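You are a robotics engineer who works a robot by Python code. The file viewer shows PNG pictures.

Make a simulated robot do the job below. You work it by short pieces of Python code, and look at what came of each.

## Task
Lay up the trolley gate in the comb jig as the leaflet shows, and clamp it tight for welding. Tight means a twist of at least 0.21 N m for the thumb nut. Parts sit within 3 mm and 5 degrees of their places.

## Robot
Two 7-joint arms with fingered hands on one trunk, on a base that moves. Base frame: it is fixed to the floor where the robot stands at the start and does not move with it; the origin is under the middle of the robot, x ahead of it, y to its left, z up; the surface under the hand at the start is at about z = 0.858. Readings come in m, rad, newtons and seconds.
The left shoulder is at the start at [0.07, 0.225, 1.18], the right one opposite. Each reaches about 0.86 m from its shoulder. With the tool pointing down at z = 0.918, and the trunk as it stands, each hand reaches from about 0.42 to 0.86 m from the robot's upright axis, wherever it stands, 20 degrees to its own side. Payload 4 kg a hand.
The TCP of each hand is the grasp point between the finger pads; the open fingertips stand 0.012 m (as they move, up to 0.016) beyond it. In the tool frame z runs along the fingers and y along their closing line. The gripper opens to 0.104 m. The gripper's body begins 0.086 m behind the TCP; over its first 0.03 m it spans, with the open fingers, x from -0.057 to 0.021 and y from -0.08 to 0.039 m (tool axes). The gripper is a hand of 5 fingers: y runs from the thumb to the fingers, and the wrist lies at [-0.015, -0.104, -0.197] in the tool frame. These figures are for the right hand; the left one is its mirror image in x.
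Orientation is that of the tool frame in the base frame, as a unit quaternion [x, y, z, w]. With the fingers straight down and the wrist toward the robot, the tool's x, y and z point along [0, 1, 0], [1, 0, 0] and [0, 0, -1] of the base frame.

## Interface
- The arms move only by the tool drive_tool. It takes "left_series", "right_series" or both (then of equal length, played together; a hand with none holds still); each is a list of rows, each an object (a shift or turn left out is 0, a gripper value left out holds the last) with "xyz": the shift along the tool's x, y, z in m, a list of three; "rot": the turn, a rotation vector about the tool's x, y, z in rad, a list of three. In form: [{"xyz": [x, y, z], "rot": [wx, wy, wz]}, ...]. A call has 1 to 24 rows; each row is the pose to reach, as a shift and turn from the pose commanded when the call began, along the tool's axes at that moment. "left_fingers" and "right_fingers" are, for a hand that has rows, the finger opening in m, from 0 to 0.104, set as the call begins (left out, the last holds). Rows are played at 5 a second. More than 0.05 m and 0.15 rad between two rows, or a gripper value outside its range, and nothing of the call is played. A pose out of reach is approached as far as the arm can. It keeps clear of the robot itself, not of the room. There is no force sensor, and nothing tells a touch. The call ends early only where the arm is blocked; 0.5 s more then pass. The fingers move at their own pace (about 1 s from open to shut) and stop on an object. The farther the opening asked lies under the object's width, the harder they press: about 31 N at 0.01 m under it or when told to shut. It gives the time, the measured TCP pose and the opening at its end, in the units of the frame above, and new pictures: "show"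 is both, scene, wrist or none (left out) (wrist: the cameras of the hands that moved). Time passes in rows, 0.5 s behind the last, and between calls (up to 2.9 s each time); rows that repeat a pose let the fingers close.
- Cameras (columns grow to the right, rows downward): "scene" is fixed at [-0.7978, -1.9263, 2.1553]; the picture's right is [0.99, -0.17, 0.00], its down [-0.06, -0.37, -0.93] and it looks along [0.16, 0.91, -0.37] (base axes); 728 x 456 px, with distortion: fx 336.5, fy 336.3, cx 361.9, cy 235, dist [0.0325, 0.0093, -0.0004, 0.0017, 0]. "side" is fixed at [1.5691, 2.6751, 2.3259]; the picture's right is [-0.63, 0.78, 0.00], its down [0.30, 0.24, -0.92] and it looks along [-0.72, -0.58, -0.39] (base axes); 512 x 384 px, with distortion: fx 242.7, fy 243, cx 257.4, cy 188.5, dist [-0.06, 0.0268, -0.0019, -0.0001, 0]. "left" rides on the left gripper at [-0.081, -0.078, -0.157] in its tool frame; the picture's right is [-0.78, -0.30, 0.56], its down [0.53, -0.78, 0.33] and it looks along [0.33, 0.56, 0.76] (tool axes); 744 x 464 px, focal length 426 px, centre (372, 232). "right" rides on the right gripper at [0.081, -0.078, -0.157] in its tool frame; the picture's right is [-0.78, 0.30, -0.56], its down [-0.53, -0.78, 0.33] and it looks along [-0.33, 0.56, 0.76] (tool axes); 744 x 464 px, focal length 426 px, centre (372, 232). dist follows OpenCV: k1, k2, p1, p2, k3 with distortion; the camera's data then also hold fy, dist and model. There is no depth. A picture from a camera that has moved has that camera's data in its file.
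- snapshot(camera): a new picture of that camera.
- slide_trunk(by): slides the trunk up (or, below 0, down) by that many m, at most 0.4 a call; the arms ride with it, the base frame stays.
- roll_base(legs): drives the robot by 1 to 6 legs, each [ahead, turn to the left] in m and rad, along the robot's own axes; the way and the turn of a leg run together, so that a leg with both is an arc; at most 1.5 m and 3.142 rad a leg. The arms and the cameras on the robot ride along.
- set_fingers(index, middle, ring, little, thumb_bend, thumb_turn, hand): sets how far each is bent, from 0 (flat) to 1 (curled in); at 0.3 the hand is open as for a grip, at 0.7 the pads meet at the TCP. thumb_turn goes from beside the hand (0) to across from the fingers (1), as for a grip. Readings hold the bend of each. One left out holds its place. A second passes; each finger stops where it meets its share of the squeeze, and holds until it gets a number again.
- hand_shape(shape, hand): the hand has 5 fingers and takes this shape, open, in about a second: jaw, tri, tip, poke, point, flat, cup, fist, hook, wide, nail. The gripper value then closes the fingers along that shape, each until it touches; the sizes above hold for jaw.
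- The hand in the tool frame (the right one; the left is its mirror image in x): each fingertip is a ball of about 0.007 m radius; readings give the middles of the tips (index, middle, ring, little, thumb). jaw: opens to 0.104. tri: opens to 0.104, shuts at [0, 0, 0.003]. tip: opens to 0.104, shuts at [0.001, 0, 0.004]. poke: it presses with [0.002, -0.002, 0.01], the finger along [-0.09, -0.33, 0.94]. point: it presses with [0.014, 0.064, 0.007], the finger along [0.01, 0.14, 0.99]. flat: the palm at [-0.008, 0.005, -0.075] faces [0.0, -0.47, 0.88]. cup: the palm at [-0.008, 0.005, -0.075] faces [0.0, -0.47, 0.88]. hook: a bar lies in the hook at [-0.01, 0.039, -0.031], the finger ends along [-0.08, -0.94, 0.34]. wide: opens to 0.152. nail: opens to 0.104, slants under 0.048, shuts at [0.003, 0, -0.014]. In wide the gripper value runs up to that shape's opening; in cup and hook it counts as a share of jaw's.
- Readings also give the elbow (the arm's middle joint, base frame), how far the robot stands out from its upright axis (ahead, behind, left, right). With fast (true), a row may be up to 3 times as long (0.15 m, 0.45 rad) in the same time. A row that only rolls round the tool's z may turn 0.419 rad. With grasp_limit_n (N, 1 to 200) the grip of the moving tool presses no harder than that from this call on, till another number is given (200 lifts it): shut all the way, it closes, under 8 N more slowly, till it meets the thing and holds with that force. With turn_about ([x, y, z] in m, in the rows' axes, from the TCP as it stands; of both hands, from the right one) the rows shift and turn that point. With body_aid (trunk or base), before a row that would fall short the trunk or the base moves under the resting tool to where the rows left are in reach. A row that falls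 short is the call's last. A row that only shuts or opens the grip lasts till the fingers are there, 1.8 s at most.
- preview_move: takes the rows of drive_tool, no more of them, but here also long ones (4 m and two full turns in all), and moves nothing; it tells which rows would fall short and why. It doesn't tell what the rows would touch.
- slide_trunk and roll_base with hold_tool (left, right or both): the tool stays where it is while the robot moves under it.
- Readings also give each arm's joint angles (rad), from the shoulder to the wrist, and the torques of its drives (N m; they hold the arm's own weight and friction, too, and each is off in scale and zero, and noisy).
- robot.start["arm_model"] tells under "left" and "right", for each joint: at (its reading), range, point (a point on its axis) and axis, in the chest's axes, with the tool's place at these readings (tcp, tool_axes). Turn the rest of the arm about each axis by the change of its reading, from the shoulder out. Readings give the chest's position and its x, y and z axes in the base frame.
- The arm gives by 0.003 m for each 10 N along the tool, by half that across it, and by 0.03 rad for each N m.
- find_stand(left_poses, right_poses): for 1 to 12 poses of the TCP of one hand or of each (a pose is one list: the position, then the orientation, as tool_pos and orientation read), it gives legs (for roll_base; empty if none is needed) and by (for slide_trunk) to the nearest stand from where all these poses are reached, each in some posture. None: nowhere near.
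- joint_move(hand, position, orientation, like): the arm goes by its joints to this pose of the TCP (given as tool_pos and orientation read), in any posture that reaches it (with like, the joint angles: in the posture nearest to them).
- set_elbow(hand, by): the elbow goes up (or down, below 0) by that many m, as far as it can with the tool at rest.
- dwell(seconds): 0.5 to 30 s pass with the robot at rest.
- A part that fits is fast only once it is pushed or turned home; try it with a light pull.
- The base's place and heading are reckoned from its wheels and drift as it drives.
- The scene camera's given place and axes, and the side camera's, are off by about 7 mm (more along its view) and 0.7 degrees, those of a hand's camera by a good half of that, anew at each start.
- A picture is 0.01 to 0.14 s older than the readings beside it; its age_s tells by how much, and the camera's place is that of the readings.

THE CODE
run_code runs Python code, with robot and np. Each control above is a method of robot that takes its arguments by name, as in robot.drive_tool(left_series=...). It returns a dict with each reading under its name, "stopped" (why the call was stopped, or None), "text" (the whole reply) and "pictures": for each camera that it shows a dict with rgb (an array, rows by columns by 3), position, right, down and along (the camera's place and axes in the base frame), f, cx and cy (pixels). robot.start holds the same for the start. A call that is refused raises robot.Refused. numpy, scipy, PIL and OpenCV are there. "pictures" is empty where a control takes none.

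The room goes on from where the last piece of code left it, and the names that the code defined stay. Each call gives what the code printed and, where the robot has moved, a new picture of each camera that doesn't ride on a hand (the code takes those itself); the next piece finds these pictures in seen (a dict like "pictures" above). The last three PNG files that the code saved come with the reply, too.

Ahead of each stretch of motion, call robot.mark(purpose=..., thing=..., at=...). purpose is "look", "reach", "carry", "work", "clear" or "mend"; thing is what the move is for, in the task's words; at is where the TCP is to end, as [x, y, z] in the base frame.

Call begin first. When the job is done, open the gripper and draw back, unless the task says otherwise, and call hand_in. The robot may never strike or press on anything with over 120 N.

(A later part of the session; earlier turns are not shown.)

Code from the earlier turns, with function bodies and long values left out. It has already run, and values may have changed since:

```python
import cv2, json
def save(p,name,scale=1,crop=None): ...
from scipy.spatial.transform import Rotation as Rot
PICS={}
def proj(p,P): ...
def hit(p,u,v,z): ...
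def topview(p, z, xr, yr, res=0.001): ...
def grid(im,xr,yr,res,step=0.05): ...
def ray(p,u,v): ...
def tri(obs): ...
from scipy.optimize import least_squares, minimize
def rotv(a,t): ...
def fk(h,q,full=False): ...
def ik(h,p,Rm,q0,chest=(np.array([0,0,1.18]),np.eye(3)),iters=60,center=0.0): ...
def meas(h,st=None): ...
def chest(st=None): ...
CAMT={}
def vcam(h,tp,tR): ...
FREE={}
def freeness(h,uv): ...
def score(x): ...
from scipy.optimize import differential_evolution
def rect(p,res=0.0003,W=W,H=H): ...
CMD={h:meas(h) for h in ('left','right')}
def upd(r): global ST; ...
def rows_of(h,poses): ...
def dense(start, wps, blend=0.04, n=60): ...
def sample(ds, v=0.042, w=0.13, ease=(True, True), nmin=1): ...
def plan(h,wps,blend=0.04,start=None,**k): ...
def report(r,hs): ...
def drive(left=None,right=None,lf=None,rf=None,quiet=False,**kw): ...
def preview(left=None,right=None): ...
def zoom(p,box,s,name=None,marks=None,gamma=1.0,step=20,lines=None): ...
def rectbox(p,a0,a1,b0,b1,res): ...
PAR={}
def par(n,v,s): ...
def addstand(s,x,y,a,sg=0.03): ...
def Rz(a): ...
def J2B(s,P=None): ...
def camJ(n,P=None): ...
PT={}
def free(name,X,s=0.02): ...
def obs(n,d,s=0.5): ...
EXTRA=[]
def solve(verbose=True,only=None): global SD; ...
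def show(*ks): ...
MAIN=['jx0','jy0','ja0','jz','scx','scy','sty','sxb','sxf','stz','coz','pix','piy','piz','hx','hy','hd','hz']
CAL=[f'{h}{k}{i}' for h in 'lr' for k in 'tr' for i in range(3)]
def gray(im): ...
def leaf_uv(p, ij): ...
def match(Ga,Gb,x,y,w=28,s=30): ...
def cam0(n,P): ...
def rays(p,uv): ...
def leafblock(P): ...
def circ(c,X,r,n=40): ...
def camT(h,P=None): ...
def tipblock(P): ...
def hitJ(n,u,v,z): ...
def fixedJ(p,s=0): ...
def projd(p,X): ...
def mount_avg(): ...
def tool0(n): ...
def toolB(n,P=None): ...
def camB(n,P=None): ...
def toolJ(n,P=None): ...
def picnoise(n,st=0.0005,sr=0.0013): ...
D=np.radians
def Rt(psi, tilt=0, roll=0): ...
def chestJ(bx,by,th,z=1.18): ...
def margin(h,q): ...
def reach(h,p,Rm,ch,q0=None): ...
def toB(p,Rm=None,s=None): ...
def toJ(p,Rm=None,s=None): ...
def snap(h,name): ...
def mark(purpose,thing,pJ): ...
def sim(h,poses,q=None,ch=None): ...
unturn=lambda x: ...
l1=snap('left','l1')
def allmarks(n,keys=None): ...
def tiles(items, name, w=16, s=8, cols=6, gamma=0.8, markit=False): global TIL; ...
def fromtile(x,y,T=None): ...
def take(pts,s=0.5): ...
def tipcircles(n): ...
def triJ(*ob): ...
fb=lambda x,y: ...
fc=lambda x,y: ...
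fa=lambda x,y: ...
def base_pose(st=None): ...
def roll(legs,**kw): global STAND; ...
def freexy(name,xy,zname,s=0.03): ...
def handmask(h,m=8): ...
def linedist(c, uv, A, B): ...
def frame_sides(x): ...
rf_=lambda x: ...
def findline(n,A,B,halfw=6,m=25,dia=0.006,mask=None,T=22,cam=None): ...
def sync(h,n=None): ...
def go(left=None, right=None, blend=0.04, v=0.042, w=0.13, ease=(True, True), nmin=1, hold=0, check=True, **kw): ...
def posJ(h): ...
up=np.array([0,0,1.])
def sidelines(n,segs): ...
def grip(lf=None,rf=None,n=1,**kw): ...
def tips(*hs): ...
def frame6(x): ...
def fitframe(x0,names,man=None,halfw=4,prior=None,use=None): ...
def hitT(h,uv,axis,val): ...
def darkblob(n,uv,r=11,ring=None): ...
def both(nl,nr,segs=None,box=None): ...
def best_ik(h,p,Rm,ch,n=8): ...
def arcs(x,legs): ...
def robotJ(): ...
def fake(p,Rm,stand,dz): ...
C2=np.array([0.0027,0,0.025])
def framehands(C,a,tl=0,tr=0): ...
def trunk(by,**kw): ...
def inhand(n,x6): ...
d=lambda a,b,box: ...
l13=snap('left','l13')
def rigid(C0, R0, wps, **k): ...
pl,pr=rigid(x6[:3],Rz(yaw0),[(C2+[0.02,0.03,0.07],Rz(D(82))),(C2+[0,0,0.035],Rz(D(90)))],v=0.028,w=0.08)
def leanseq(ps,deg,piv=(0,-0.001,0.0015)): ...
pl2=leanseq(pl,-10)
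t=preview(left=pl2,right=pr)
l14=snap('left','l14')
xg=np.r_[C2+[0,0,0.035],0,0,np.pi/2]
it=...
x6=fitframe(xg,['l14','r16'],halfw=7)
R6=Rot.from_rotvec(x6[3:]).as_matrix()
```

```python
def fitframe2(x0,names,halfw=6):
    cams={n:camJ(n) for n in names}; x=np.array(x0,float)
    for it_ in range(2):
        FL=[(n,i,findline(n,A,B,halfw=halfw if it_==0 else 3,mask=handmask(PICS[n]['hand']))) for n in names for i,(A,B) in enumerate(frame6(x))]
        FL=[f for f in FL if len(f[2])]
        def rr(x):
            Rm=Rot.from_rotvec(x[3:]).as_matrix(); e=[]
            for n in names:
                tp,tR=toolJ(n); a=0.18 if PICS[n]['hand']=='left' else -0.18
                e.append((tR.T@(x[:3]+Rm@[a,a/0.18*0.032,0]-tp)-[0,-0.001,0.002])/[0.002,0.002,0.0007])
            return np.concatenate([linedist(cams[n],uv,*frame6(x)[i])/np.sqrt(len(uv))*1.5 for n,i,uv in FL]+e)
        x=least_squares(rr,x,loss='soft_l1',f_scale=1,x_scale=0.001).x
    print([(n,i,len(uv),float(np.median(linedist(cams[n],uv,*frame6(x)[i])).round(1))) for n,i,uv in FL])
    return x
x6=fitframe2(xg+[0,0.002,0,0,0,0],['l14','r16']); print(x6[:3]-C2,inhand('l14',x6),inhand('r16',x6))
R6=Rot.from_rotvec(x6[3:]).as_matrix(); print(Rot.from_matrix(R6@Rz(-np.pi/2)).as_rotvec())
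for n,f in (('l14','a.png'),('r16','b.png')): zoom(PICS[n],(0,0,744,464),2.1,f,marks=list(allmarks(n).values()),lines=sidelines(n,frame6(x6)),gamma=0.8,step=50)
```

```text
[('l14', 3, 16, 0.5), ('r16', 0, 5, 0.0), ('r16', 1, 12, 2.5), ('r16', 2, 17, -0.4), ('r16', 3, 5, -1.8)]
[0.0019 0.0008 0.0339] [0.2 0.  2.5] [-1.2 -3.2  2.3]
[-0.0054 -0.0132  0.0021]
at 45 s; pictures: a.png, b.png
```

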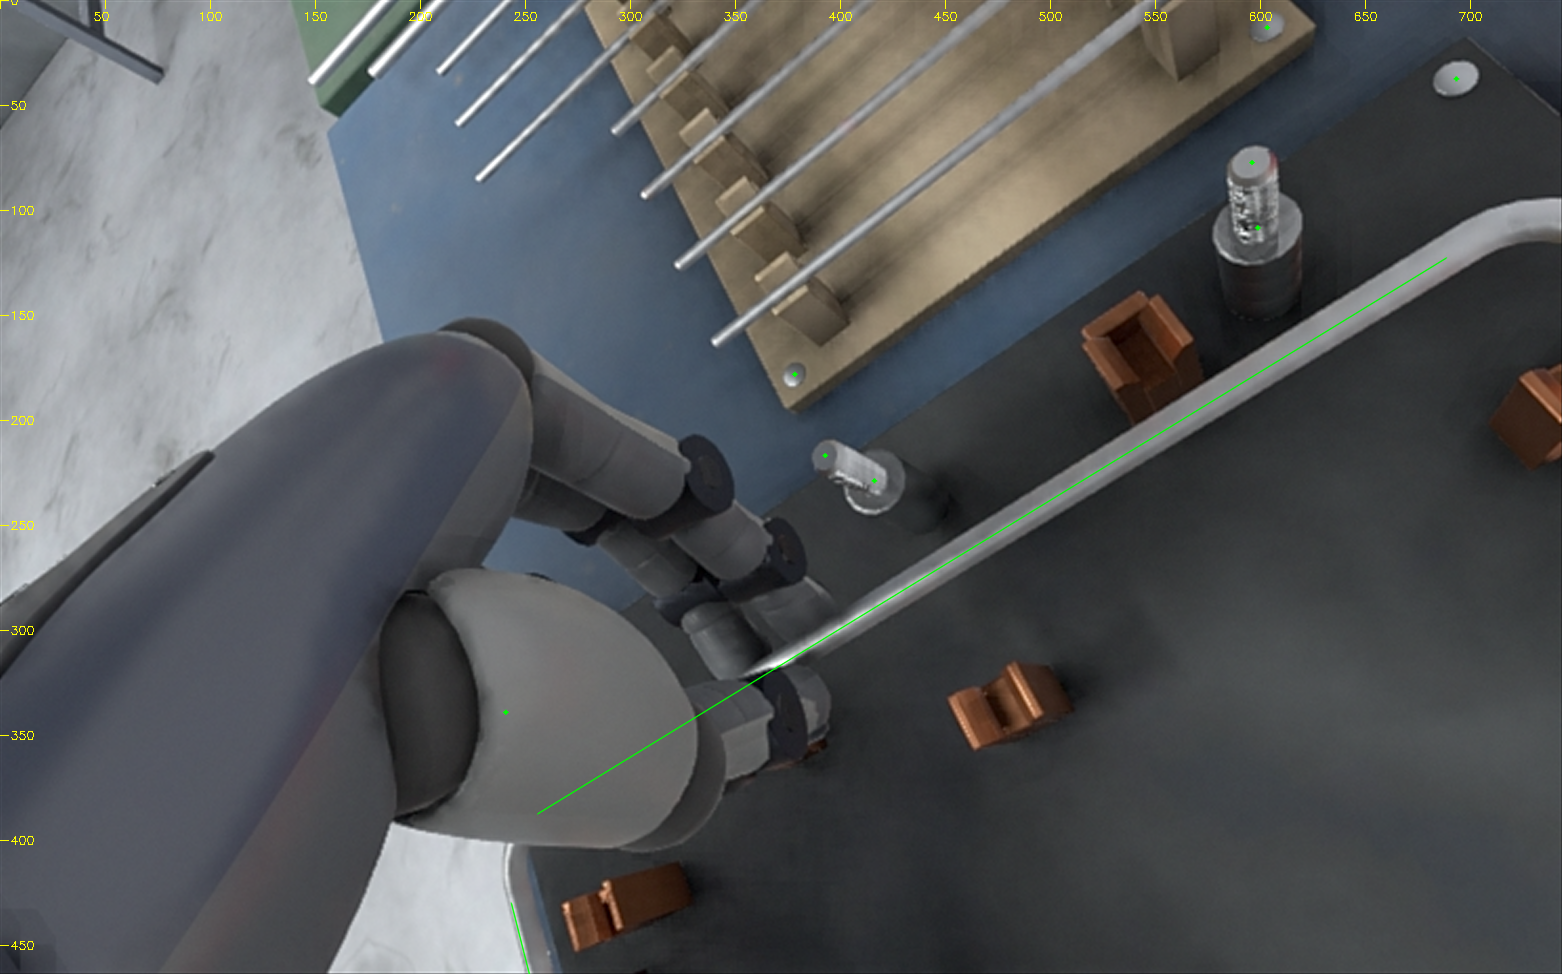

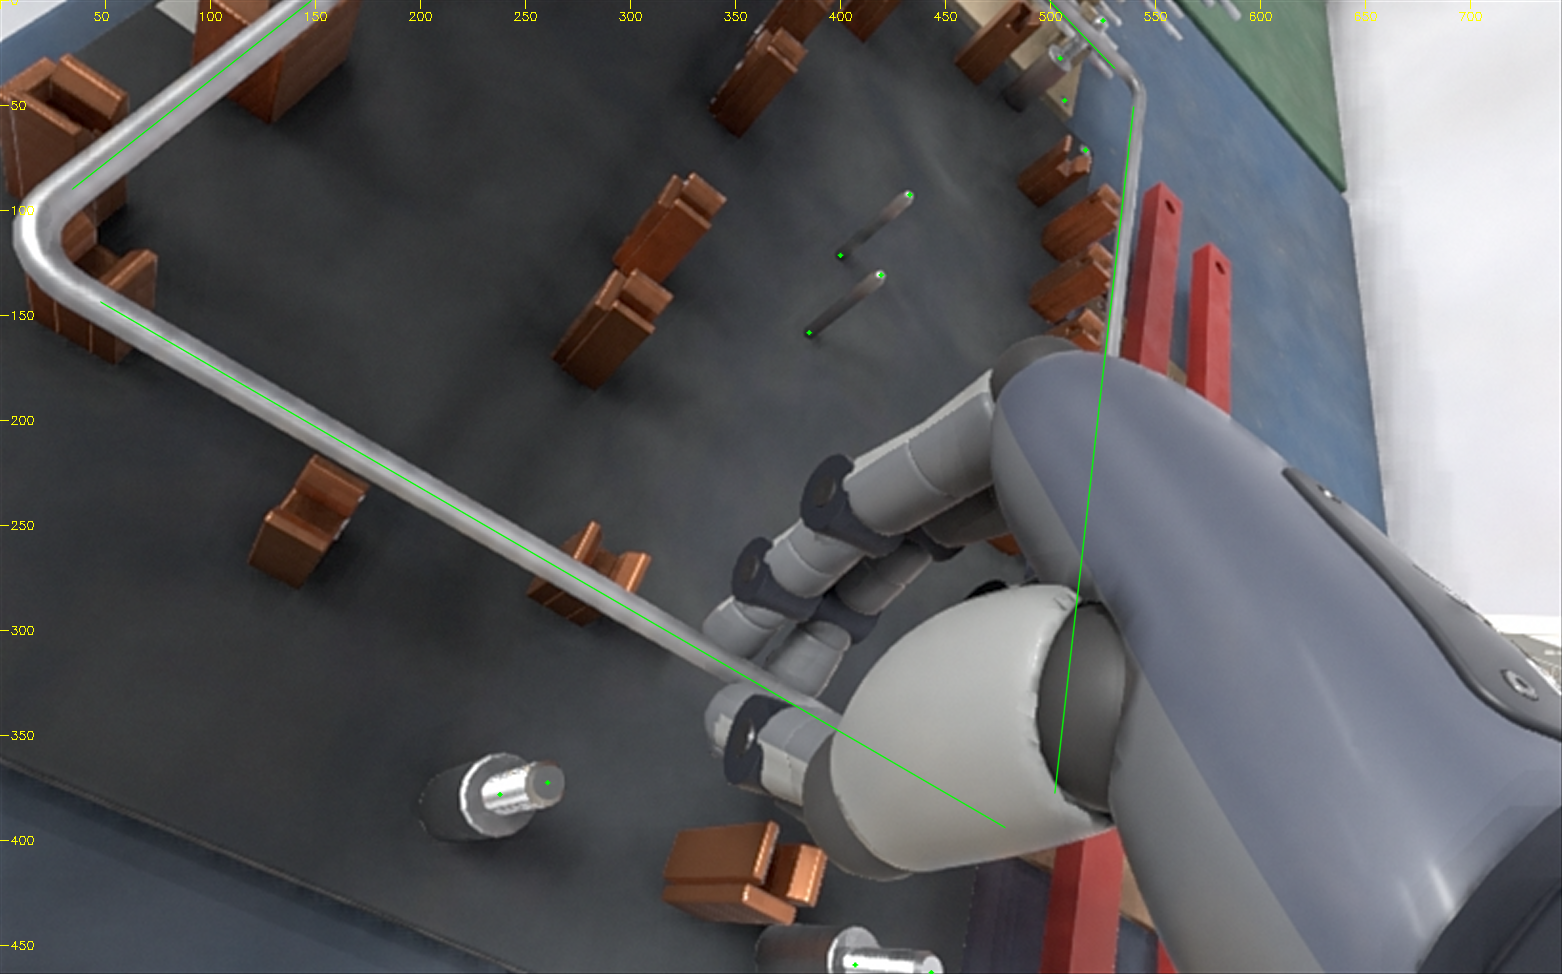

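```python
def shift(h,d,Rm=None):
    p,R_=toJ(*CMD[h]); return (p+np.asarray(d,float),R_ if Rm is None else Rm)
dd=np.array([-0.0019,-0.0008,-0.0343])
go(left=[shift('left',dd*[1,1,0.55]),shift('left',dd+[0,0,0.0008])],right=[shift('right',dd*[1,1,0.55]),shift('right',dd-[0,0,0.0005])],v=0.009,blend=0.005); tips('left','right')
l15=snap('left','l15'); r17=snap('right','r17')
xs=np.r_[C2[:2],0.0245,0,0,np.pi/2]
for n,f in (('l15','a.png'),('r17','b.png')): zoom(PICS[n],(0,0,744,464),2.1,f,marks=list(allmarks(n).values()),lines=sidelines(n,frame6(xs)),gamma=0.8,step=50); print(toolJ(n)[0]*1000)
```

```text
left t 46.4 pos [0.6585 0.2546 0.8936] err mm [ 1.8 -1.3 -1.6] rot err [0.004 0.001 0.   ] gap 0.0002 q [0.92, 0.428, -1.325, 1.59, 0.745, -1.948, 2.599] stopped None
right t 46.4 pos [ 0.6267 -0.1078  0.8927] err mm [-0.1 -0.  -0.7] rot err [-0.     0.    -0.002] gap 0.003 q [0.826, 0.716, -1.011, 1.258, 1.677, -1.182, -1.293] stopped None
left 0.0002 [[-8.5, 8.5, 4.3], [8.2, 8.6, 4.7], [-0.1, -8.1, 3.6]] [0.67, 0.69, 1.0, 1.0, 0.7, 1.0]
right 0.003 [[9.1, 6.1, 4.0], [-8.5, 5.6, 4.6], [-0.2, -11.2, 1.0]] [0.7, 0.7, 1.0, 1.0, 0.67, 1.0]
[-29.3037 179.7684  26.6274]
[  34.9235 -178.7059   25.516 ]
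at 46 s; pictures: scene, side, a.png, b.png
```

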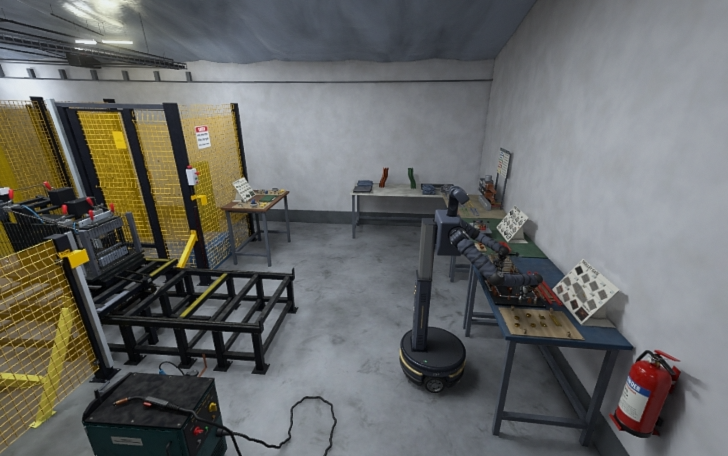

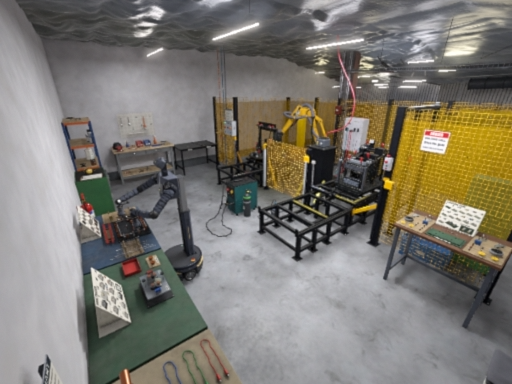

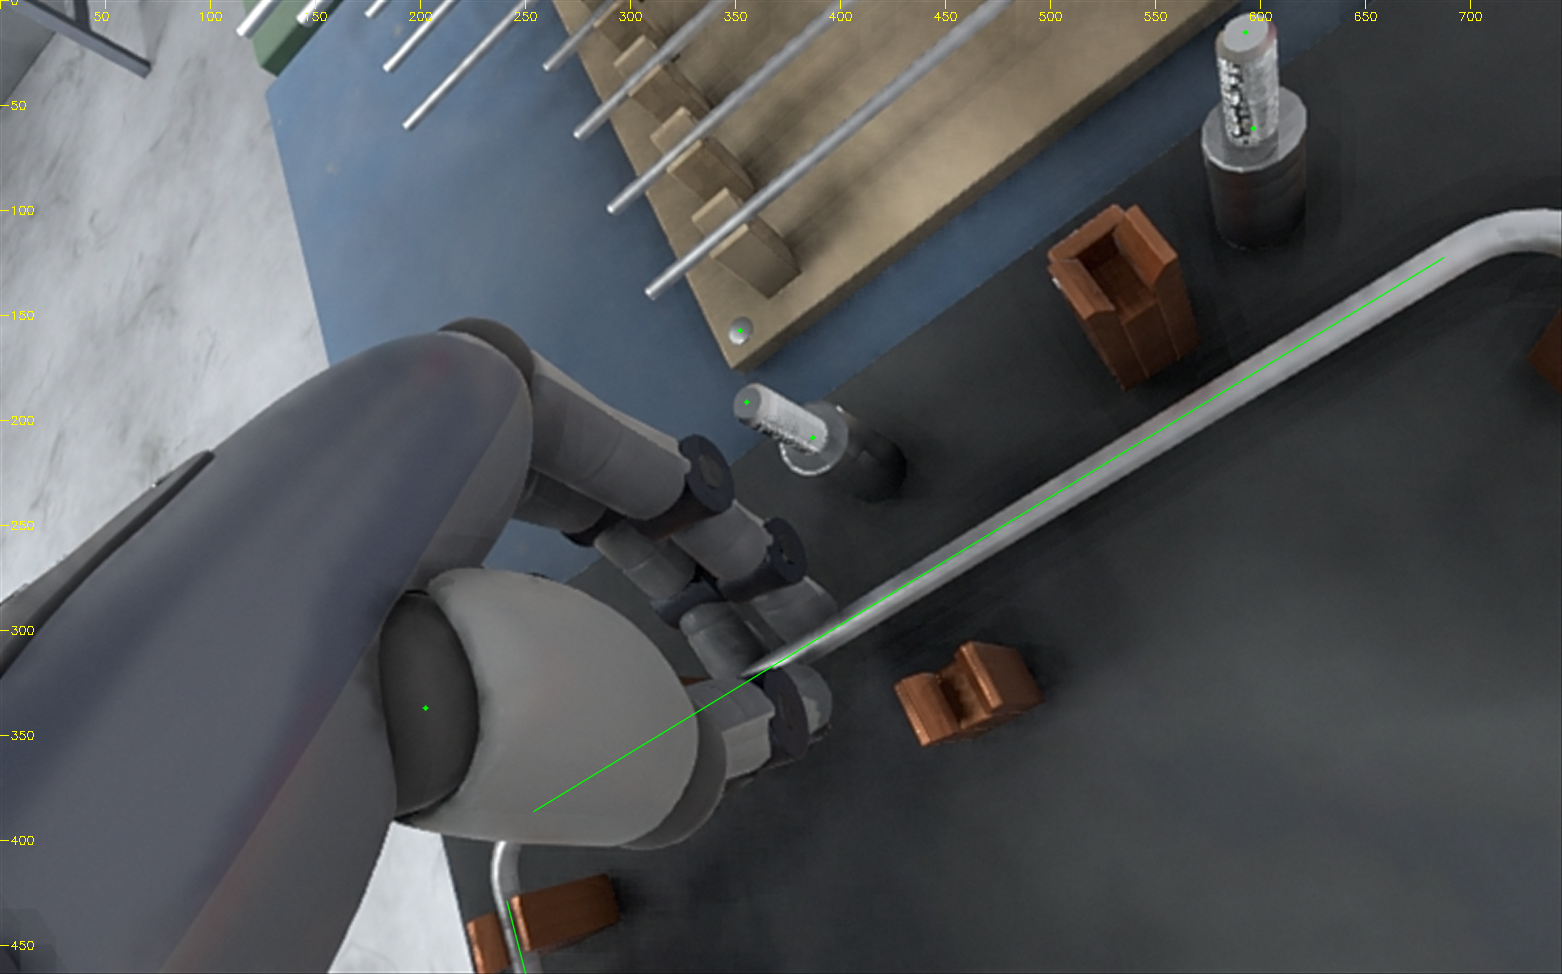

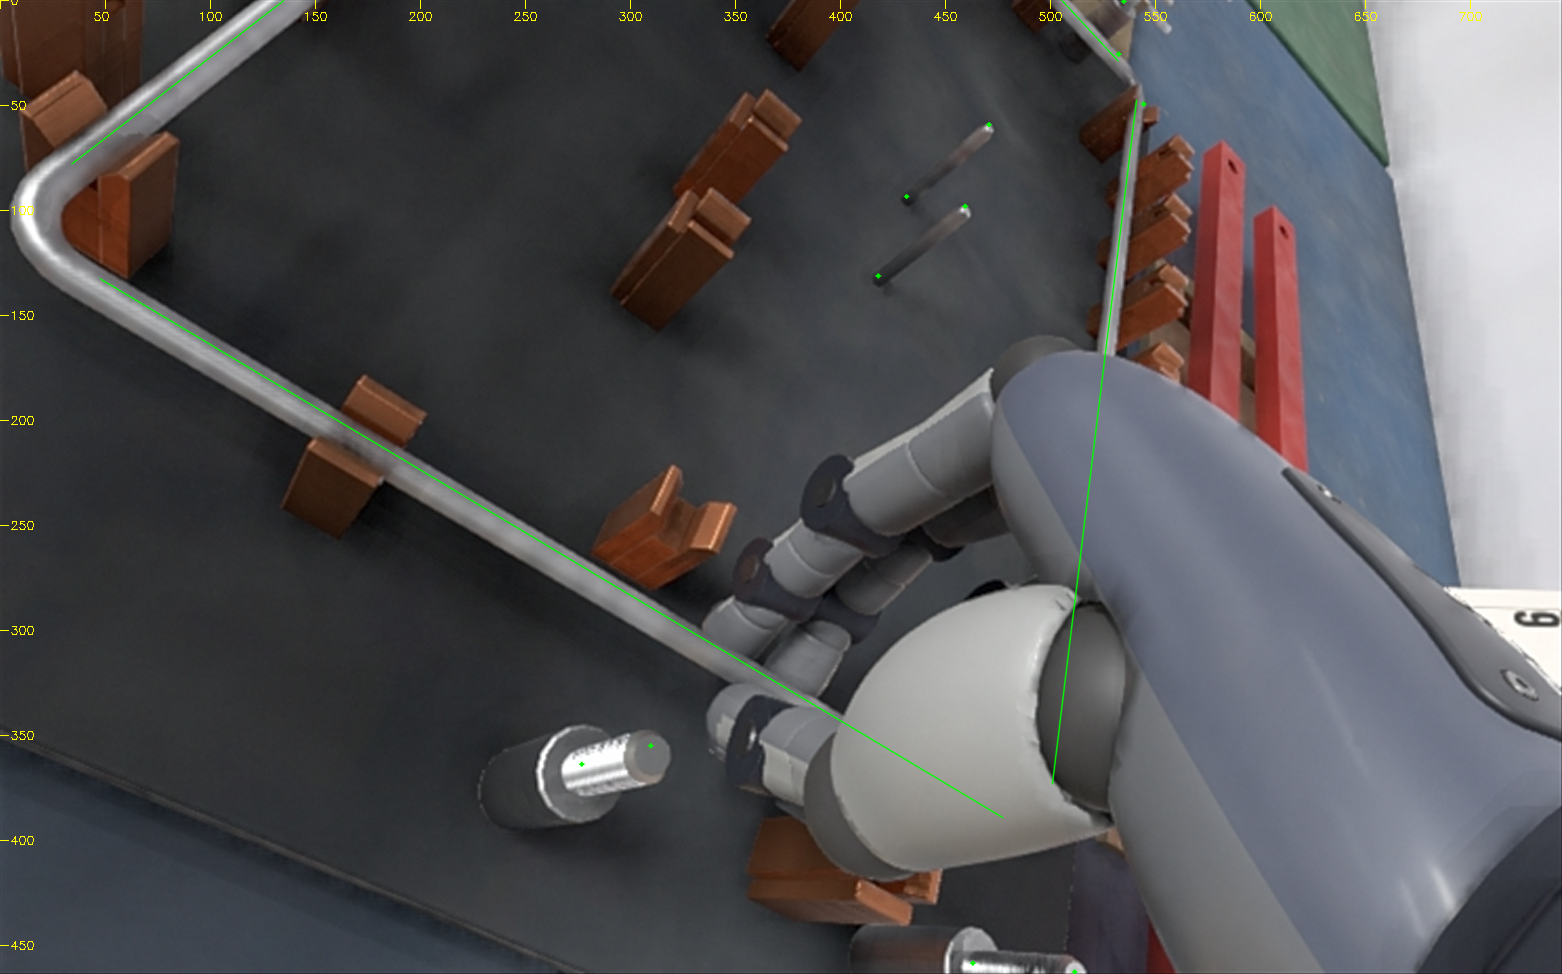

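```python
mark('clear','frame',[-0.029,0.18,0.07])
grip(lf=0.015,rf=0.015,quiet=True); tips('left','right')
zoom(l14,(130,0,400,200),5.5,'a.png',gamma=0.8); zoom(l13,(220,390,400,464),6,'b.png',gamma=0.8); zoom(l1,(170,390,460,464),5,'c.png',gamma=0.8);
```

```text
left 0.0136 [[-9.0, 15.3, 3.7], [9.4, 15.1, 3.7], [0.0, -16.3, 3.1]] [0.63, 0.64, 0.96, 0.97, 0.65, 1.0]
right 0.017 [[8.7, 14.3, 4.2], [-9.4, 14.9, 3.7], [0.1, -14.8, 1.6]] [0.65, 0.64, 0.97, 0.97, 0.63, 1.0]
at 48 s; pictures: scene, side, a.png, b.png, c.png
```

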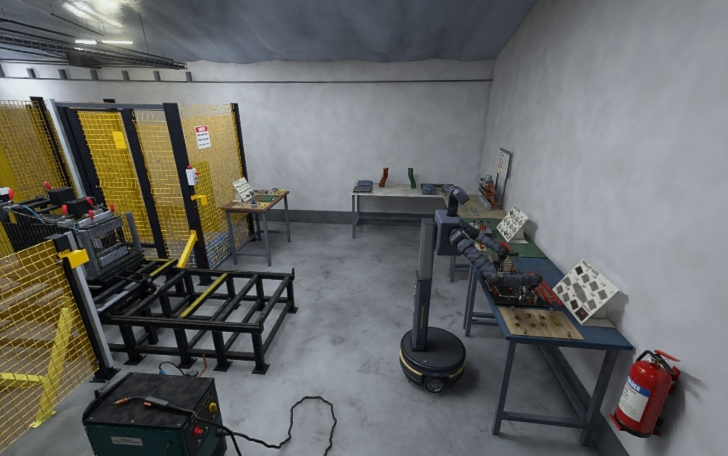

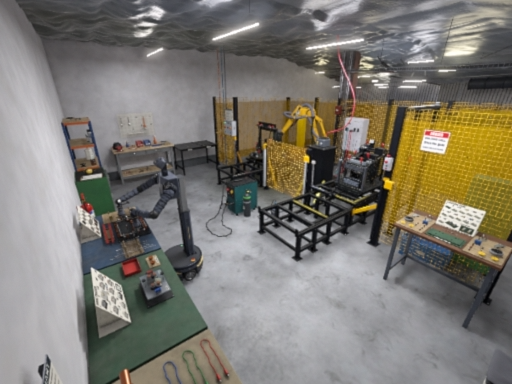

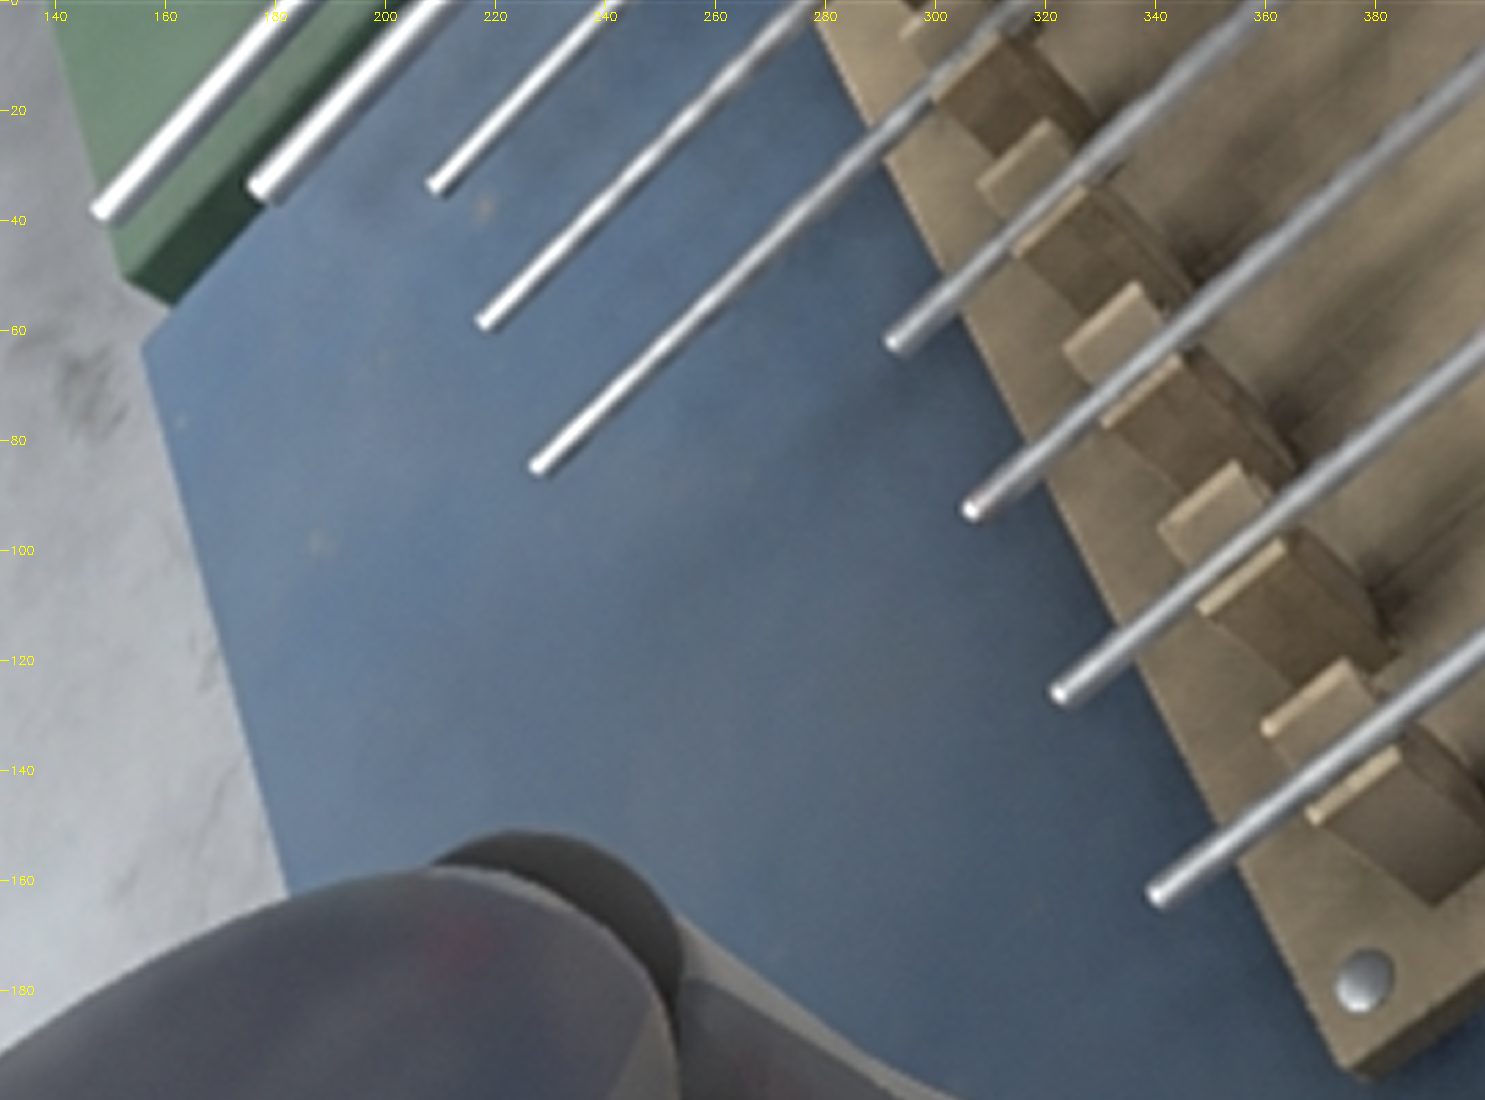

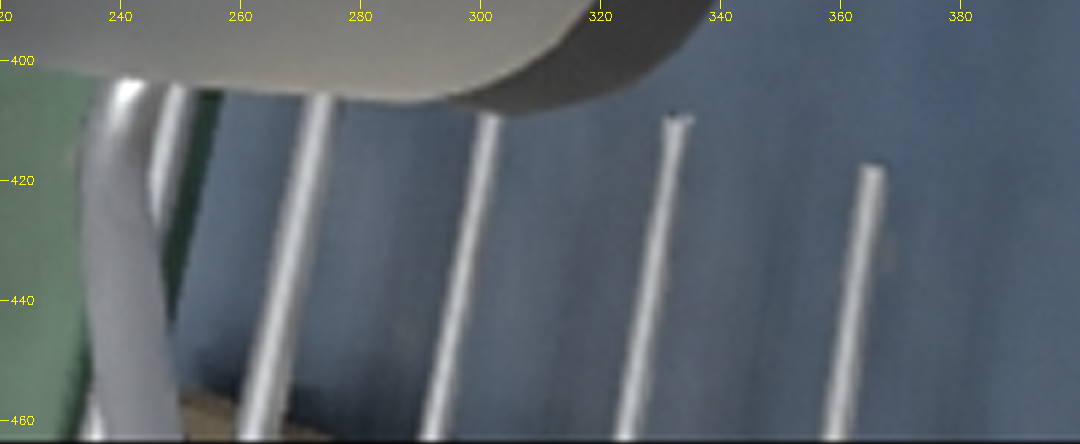

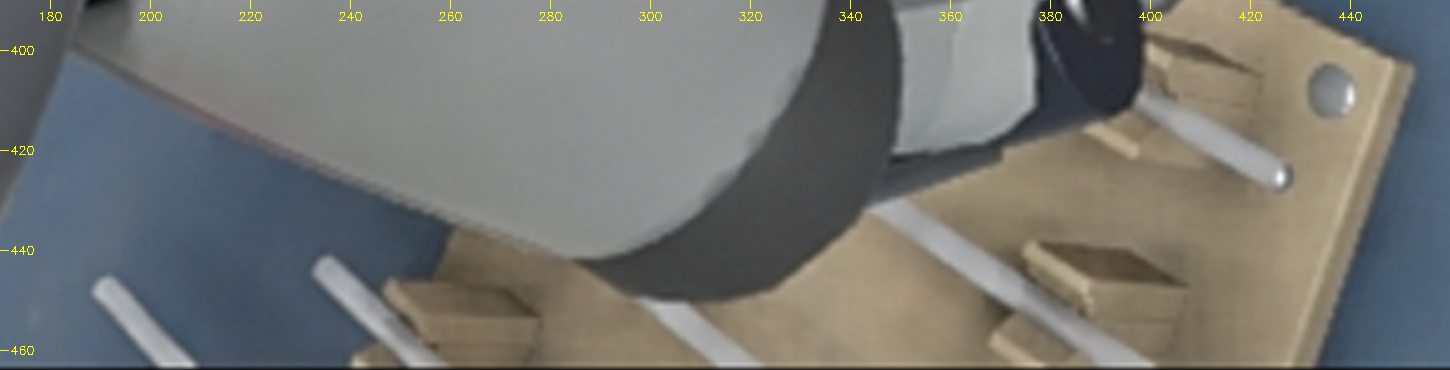

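```python
near14={1:(340.3,162.7),2:(322.5,126),3:(306.5,92.5),4:(292.3,62.3),5:(227.5,85),6:(218,58.5),7:(209,33.7),8:(177,34),9:(148.3,38.3)}
far0={1:(341.5,118.3),2:(324.2,127.7),3:(307.8,136.5),4:(292.5,144.8),5:(278,124.7),6:(264.2,133),7:(251,140.7),8:(238.3,133.7),9:(228.3,126.3)}
print(triJ(('l14',near14[1]),('r15',(86.5,109.7)),('l1',(426.5,425))),triJ(('l0',far0[1]),('r15',(288.5,75.3))))
print(triJ(('l14',near14[3]),('r15',(38,28))),triJ(('l0',far0[3]),('r15',(254,16.7))),triJ(('l0',far0[2]),('r15',(271,46))))
print(triJ(('l14',near14[5]),('l0',(275.2,290.8))),triJ(('l0',far0[5]),('l13',(365.3,417.7))))
for i in range(1,10):
    z=0.0155+(0.001 if i>7 else 0)
    a=hitJ('l14',*near14[i],z); b=hitJ('l0',*far0[i],z); print(i,(a*1000).round(1),(b*1000).round(1),round(np.linalg.norm(a-b)*1000,1),round((a+b)[0]*500,1))
```

```text
[-24.1 286.8  16.6   0.5] [149.8 286.1  16.7   0.1]
[-24.3 350.   17.4   0.1] [149.  349.7  17.5   0.1] [148.  317.1  18.4   0. ]
[-82.2 413.5  16.8   0.1] [206.8 413.6  17.9   0.4]
1 [-24.8 287.7  15.5] [151.1 286.8  15.5] 175.9 63.2
2 [-25.  319.9  15.5] [151.1 319.3  15.5] 176.0 63.0
3 [-25.1 352.2  15.5] [151.2 351.6  15.5] 176.3 63.1
4 [-25.  383.9  15.5] [151.2 383.1  15.5] 176.2 63.1
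5 [-83.1 415.3  15.5] [209.6 415.5  15.5] 292.7 63.2
6 [-83.  447.6  15.5] [209.  447.6  15.5] 292.0 63.0
7 [-82.9 480.4  15.5] [209.  479.6  15.5] 291.9 63.0
8 [-114.7  513.9   16.5] [241.6 513.2  16.5] 356.3 63.5
9 [-149.2  545.    16.5] [275.1 543.2  16.5] 424.3 63.0
at 48 s; pictures: none, as the robot has not moved
```

```python
def mkfree(h):
    poly={'right':[(700,610),(735,540),(810,455),(990,370),(1040,335),(1200,380),(1562,600),(1562,974),(1330,974),(1110,830),(900,890),(800,820),(700,760)],
          'left':[(850,600),(810,520),(730,440),(540,350),(480,312),(330,360),(0,600),(0,974),(220,974),(400,830),(660,880),(760,800),(850,750)]}[h]
    m=np.ones((464,744),np.uint8); cv2.fillPoly(m,[(np.array(poly)/2.1).astype(np.int32)],0); m[0]=m[-1]=0; m[:,0]=m[:,-1]=0
    return cv2.distanceTransform(m,cv2.DIST_L2,5)-cv2.distanceTransform(1-m,cv2.DIST_L2,5)
for h in FREE: FREE[h]=mkfree(h)
def handmask(h,m=8): return lambda uv: freeness(h,np.asarray(uv))>m
want=np.array([[x,y,0.04] for x in (-0.142,-0.028,0.147) for y in (-0.135,-0.045,0.045,0.135)]+[[0.003,-0.177,0.035],[0.003,0.177,0.035]])
def sc(x):
    tR=Rt(x[3],x[4],x[5]); c=vcam('right',x[:3],tR); uv=proj(c,want)
    dist=np.linalg.norm(want-c['position'],axis=1)
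    return 0.01*np.clip(12-freeness('right',uv),0,None).sum()+dist.mean()+0.001*(abs(x[4])+abs(x[5]))
res=differential_evolution(sc,[(-0.15,0.2),(-0.42,-0.29),(0.08,0.2),(0,110),(-20,20),(-20,20)],seed=0,maxiter=100,popsize=12,polish=False); print(res.x,res.fun)
PARK=(res.x[:3],Rt(*res.x[3:])); print(freeness('right',proj(vcam('right',*PARK),want)).round())
WY={i:0.2865+0.0319*(i-1) for i in range(1,10)}; WX=0.0628
rj=robotJ(); print(rj)
for z in (1.15,1.23,1.313):
    ch=chestJ(rj[0],rj[1],np.degrees(rj[2]),z)
    print(z,'park',round(reach('right',*PARK,ch)[0],2),'w8/9 +90',[round(reach('left',[WX,WY[i],0.02],Rt(90),ch)[0],2) for i in (8,9)],'-90',[round(reach('left',[WX,WY[i],0.02],Rt(-90),ch)[0],2) for i in (1,5,7,8,9)],
     'slots',[round(reach('left',[x,y,0.032],Rt(-90),ch)[0],2) for x,y in ((0,-0.135),(0,0),(0,0.135),(0.06,-0.09))],'cross',round(reach('left',[0.003,0,0.027],Rt(0),ch)[0],2))
```

```text
[-0.0069 -0.2908  0.1206 48.3088 14.873  19.7635] 0.49571803981982576
[ 16.  14.  13.  12. 142. 130.  73.  28.  18.  85.  85.  47.  73.  19.]
[-0.5156  0.0195  0.0319]
1.15 park 0.64 w8/9 +90 [np.float64(0.05), np.float64(0.11)] -90 [np.float64(0.39), np.float64(0.25), np.float64(0.18), np.float64(-1.01), np.float64(-1.03)] slots [np.float64(0.36), np.float64(0.64), np.float64(0.55), np.float64(0.38)] cross 0.22
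1.23 park 0.74 w8/9 +90 [np.float64(0.2), np.float64(0.27)] -90 [np.float64(0.5), np.float64(0.35), np.float64(-1.0), np.float64(-1.02), np.float64(-1.04)] slots [np.float64(0.35), np.float64(0.69), np.float64(0.66), np.float64(0.35)] cross 0.37
1.313 park 0.82 w8/9 +90 [np.float64(0.4), np.float64(0.46)] -90 [np.float64(0.6), np.float64(0.05), np.float64(-1.03), np.float64(-1.04), np.float64(-1.06)] slots [np.float64(0.31), np.float64(0.66), np.float64(0.78), np.float64(0.28)] cross 0.55
at 48 s; pictures: none, as the robot has not moved
```

```python
PARK=(np.array([-0.01,-0.31,0.125]),Rt(50,12,17)); print(vcam('right',*PARK)['position'],freeness('right',proj(vcam('right',*PARK),want)).round())
sync('left','l15'); sync('right','r17')
g8=np.array([WX,WY[8],0.018+0.002])
mark('reach','cross wire',g8)
go(left=[shift('left',[0,0,0.075]),(g8+[0,-0.02,0.075],Rt(90)),(g8+0.025*up,Rt(90))],right=[shift('right',[0,0,0.08]),PARK],blend=0.03)
l16=snap('left','l16'); r18=snap('right','r18')
WL={1:.1736,2:.1736,3:.1736,4:.1736,5:.289,6:.289,7:.289,8:.352,9:.42}
def rackseg(i): z=0.0172+(0.001 if i>7 else 0); return (np.array([WX-WL[i]/2,WY[i],z]),np.array([WX+WL[i]/2,WY[i],z]))
zoom(l16,(0,0,744,464),2.1,'a.png',marks=list(allmarks('l16').values()),lines=sidelines('l16',[rackseg(i) for i in WY]),gamma=0.8,step=50)
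zoom(r18,(0,0,744,464),2.1,'b.png',marks=list(allmarks('r18').values()),lines=sidelines('r18',frame6(xs)),gamma=0.8,step=50); print(toolJ('l16')[0])
```

```text
[-0.1067 -0.3757  0.2794] [ 25.  24.  22. -29. 157.  99.  41.  -6.  37. 104.  61.  20.  89. -15.]
left t 51.7 pos [0.8328 0.5494 0.9101] err mm [-0.8  0.1 -2.2] rot err [-0.004  0.001 -0.002] gap 0.0136 q [1.171, 0.799, -1.545, 1.121, 0.817, -1.464, 2.026] stopped None
right t 51.7 pos [ 0.5485 -0.2231  0.9928] err mm [-1.6  0.2  0.5] rot err [ 0.003 -0.    -0.   ] gap 0.0171 q [0.541, 1.211, -0.73, 1.497, 2.154, -1.0, -0.946] stopped None
[0.0625 0.5088 0.0432]
at 52 s; pictures: scene, side, a.png, b.png
```

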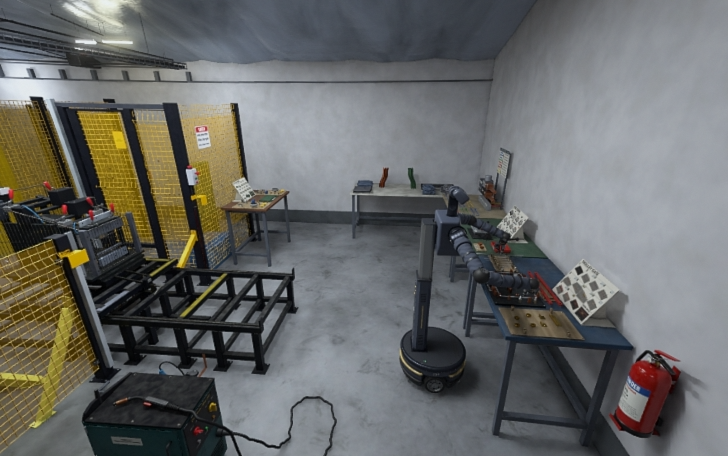

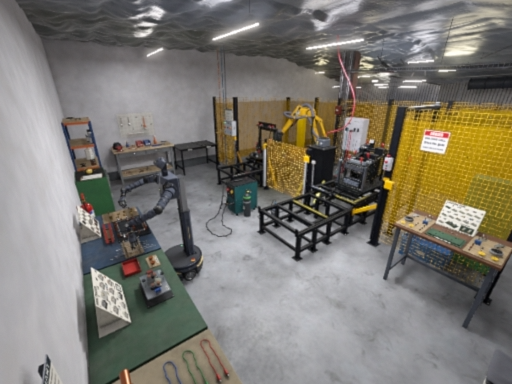

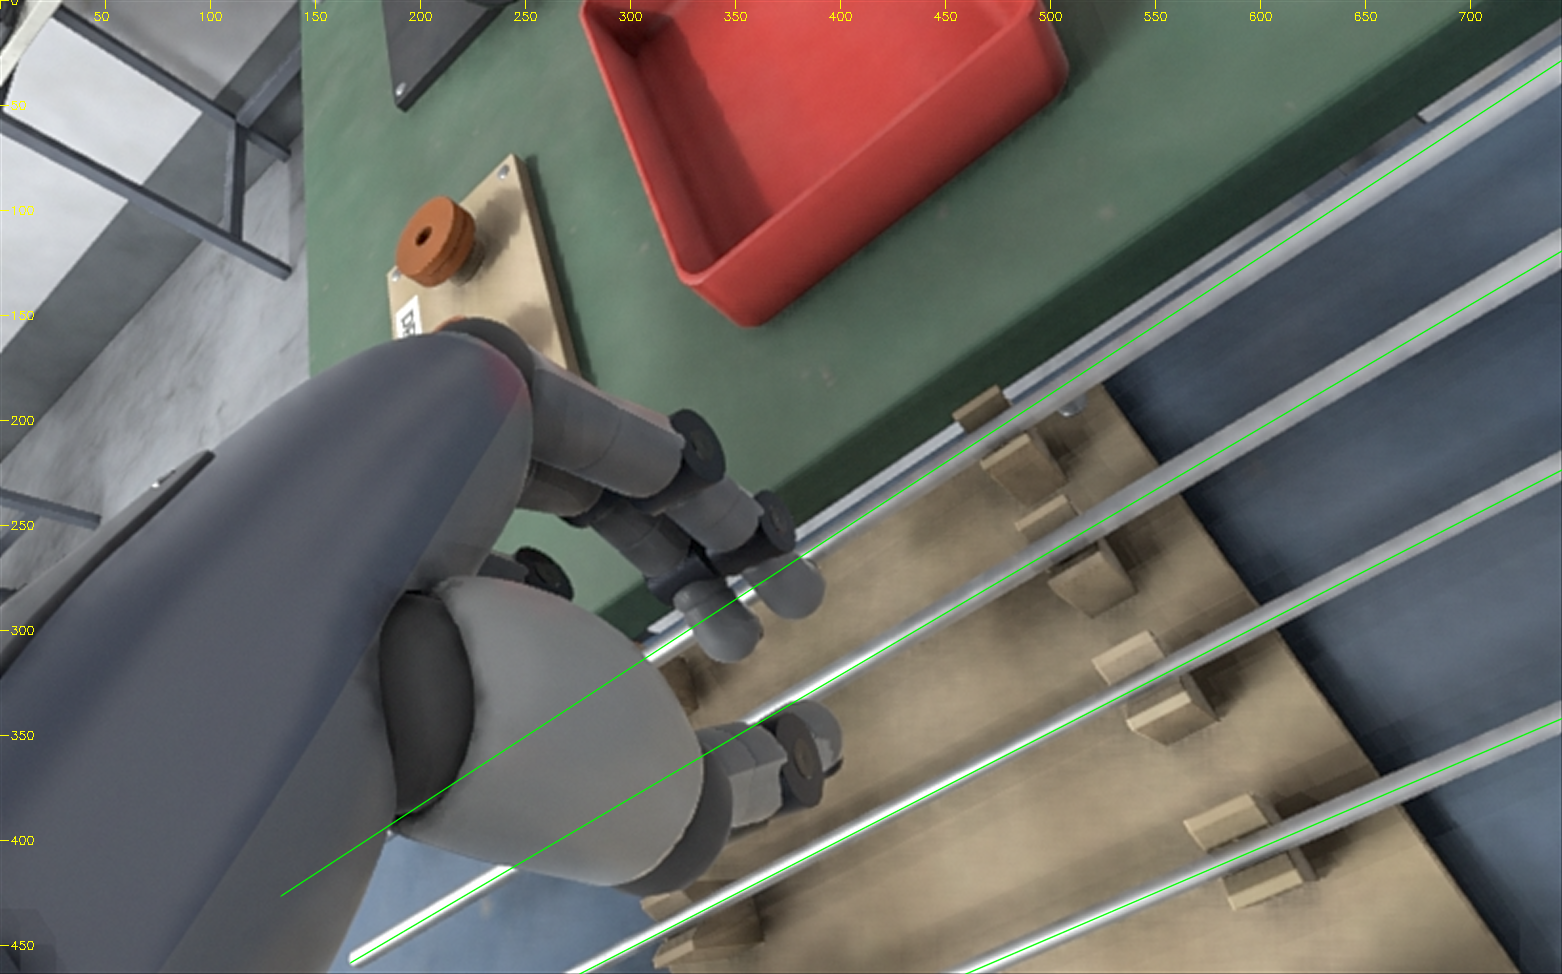

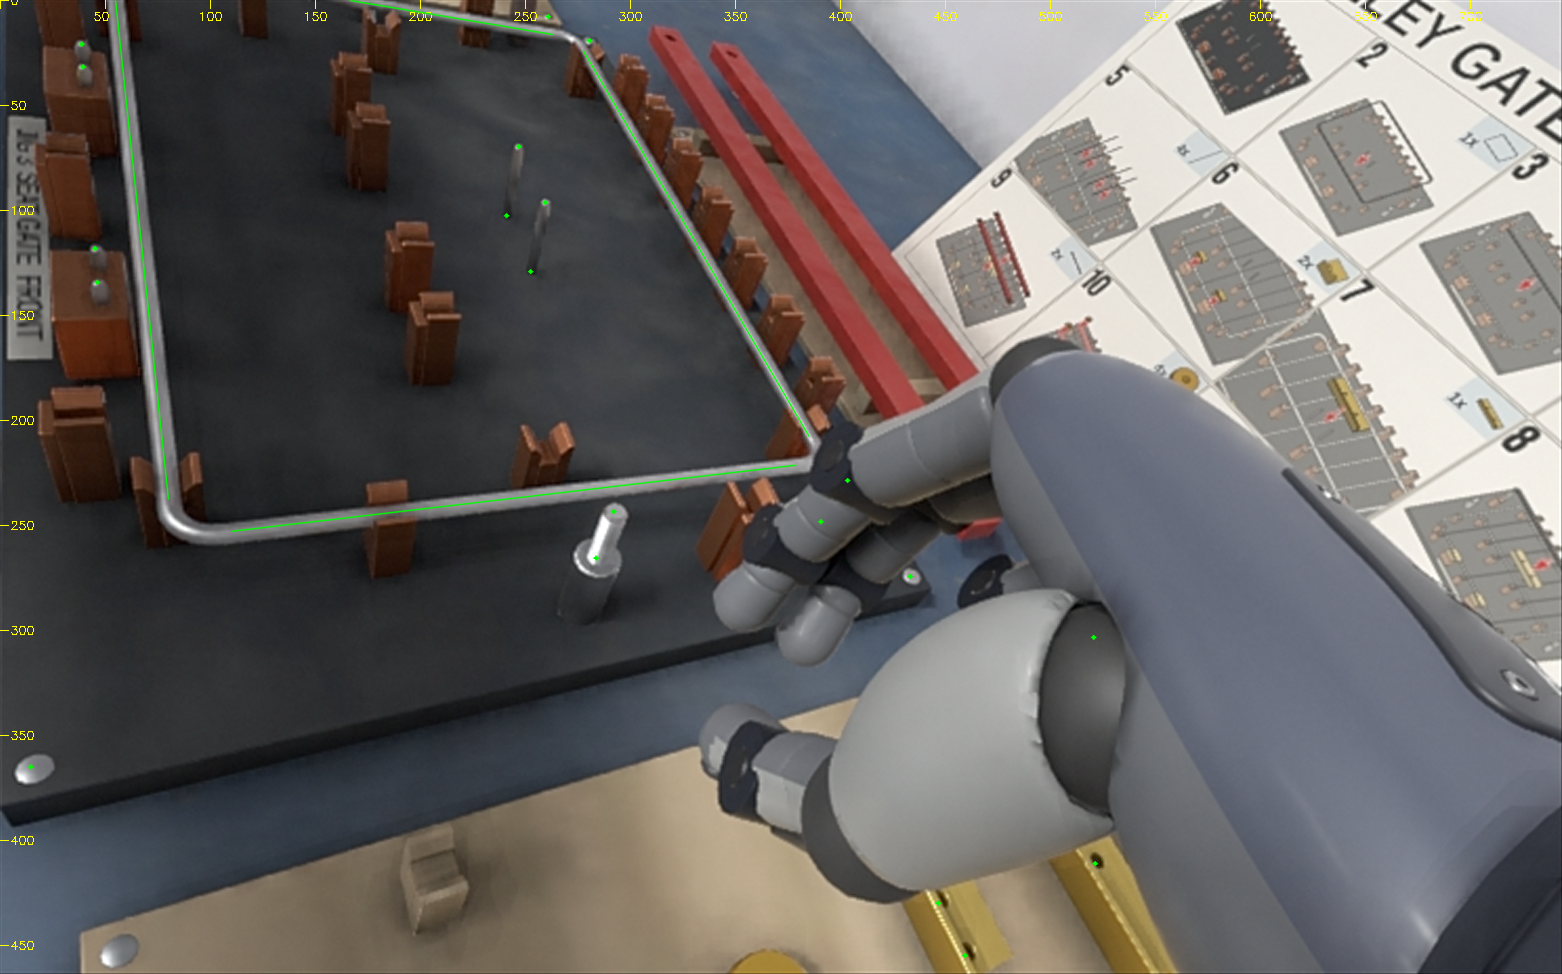

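```python
par('wx',0.0628,0.003); par('wy',0.2865,0.003); par('wp',0.032,0.0005); par('wz',0.0172,0.003); par('wa',0.,0.003)
par('lS',0.174,0.004); par('lL',0.289,0.004); par('lC',0.352,0.006); par('lT',0.42,0.006)
for i in range(1,10): par(f'wdy{i}',0.,0.0003); par(f'wdx{i}',0.,0.0003)
def wend(P,i,s):
    l=P['lS' if i<5 else 'lL' if i<8 else 'lC' if i==8 else 'lT']; y=(i-1)*P['wp']+P[f'wdy{i}']; x=s*l/2+P[f'wdx{i}']
    return (P['wx']+x-P['wa']*y,P['wy']+y+P['wa']*x,P['wz']+(0.001 if i>7 else 0))
for i in range(1,10):
    PT[f'w{i}n']=lambda P,i=i:wend(P,i,-1); PT[f'w{i}f']=lambda P,i=i:wend(P,i,1)
def rackseg(i): return np.array(wend(PAR,i,-1)),np.array(wend(PAR,i,1))
obs('l14',{f'w{i}n':uv+(0.8,) for i,uv in near14.items()}); obs('l0',{f'w{i}f':uv+(0.7,) for i,uv in far0.items()})
obs('r15',dict(w1n=(86.5,109.7),w1f=(288.5,75.3),w2f=(271,46),w3n=(38,28),w3f=(254,16.7)),0.8); obs('l1',dict(w1n=(426.5,425)),0.8); obs('l0',dict(w5n=(275.2,290.8)),0.8); obs('l13',dict(w5f=(365.3,417.7)),0.8)
def addlines(n,ids,halfw=5):
    picnoise(n); FL=[]
    for i in ids:
        A,B=rackseg(i); uv=findline(n,A,B,halfw=halfw,dia=0.006 if i>7 else 0.004,mask=handmask(PICS[n]['hand'],14),m=40)
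        if len(uv)<5: continue
        c=np.polyfit(uv[:,0],uv[:,1],1) if np.ptp(uv[:,0])>np.ptp(uv[:,1]) else None
        d=linedist(camJ(n),uv,A,B); keep=np.abs(d-np.median(d))<1.5
        if keep.sum()>=5: FL.append((i,uv[keep]))
    def blk(P):
        c=camJ(n,P); return np.concatenate([linedist(c,uv,np.array(wend(P,i,-1)),np.array(wend(P,i,1)))/0.5*np.sqrt(2/len(uv)) for i,uv in FL])
    if FL: EXTRA.append(blk)
    return FL
for n,ids in (('l16',[6,7,8]),('l14',[1,2,3,4,5]),('r15',[1,2,3])): print(n,[(i,len(u)) for i,u in addlines(n,ids)])
it=[('r18',k_,u) for k_,u in allmarks('r18',['scrFR','scrBR','studFR','colFR','pinL','pinR','hpLo','hpLi','hpRo','hpRi']).items()]+[('l16','w8n',(167,456)),('r18','bscrFL',(56,452))]
tiles(it,'a.png')
```

```text
l16 [(6, 11), (7, 25), (8, 20)]
l14 [(1, 30), (2, 19), (3, 17), (4, 11), (5, 11)]
r15 [(1, 36), (2, 38), (3, 33)]
at 52 s; pictures: a.png
```

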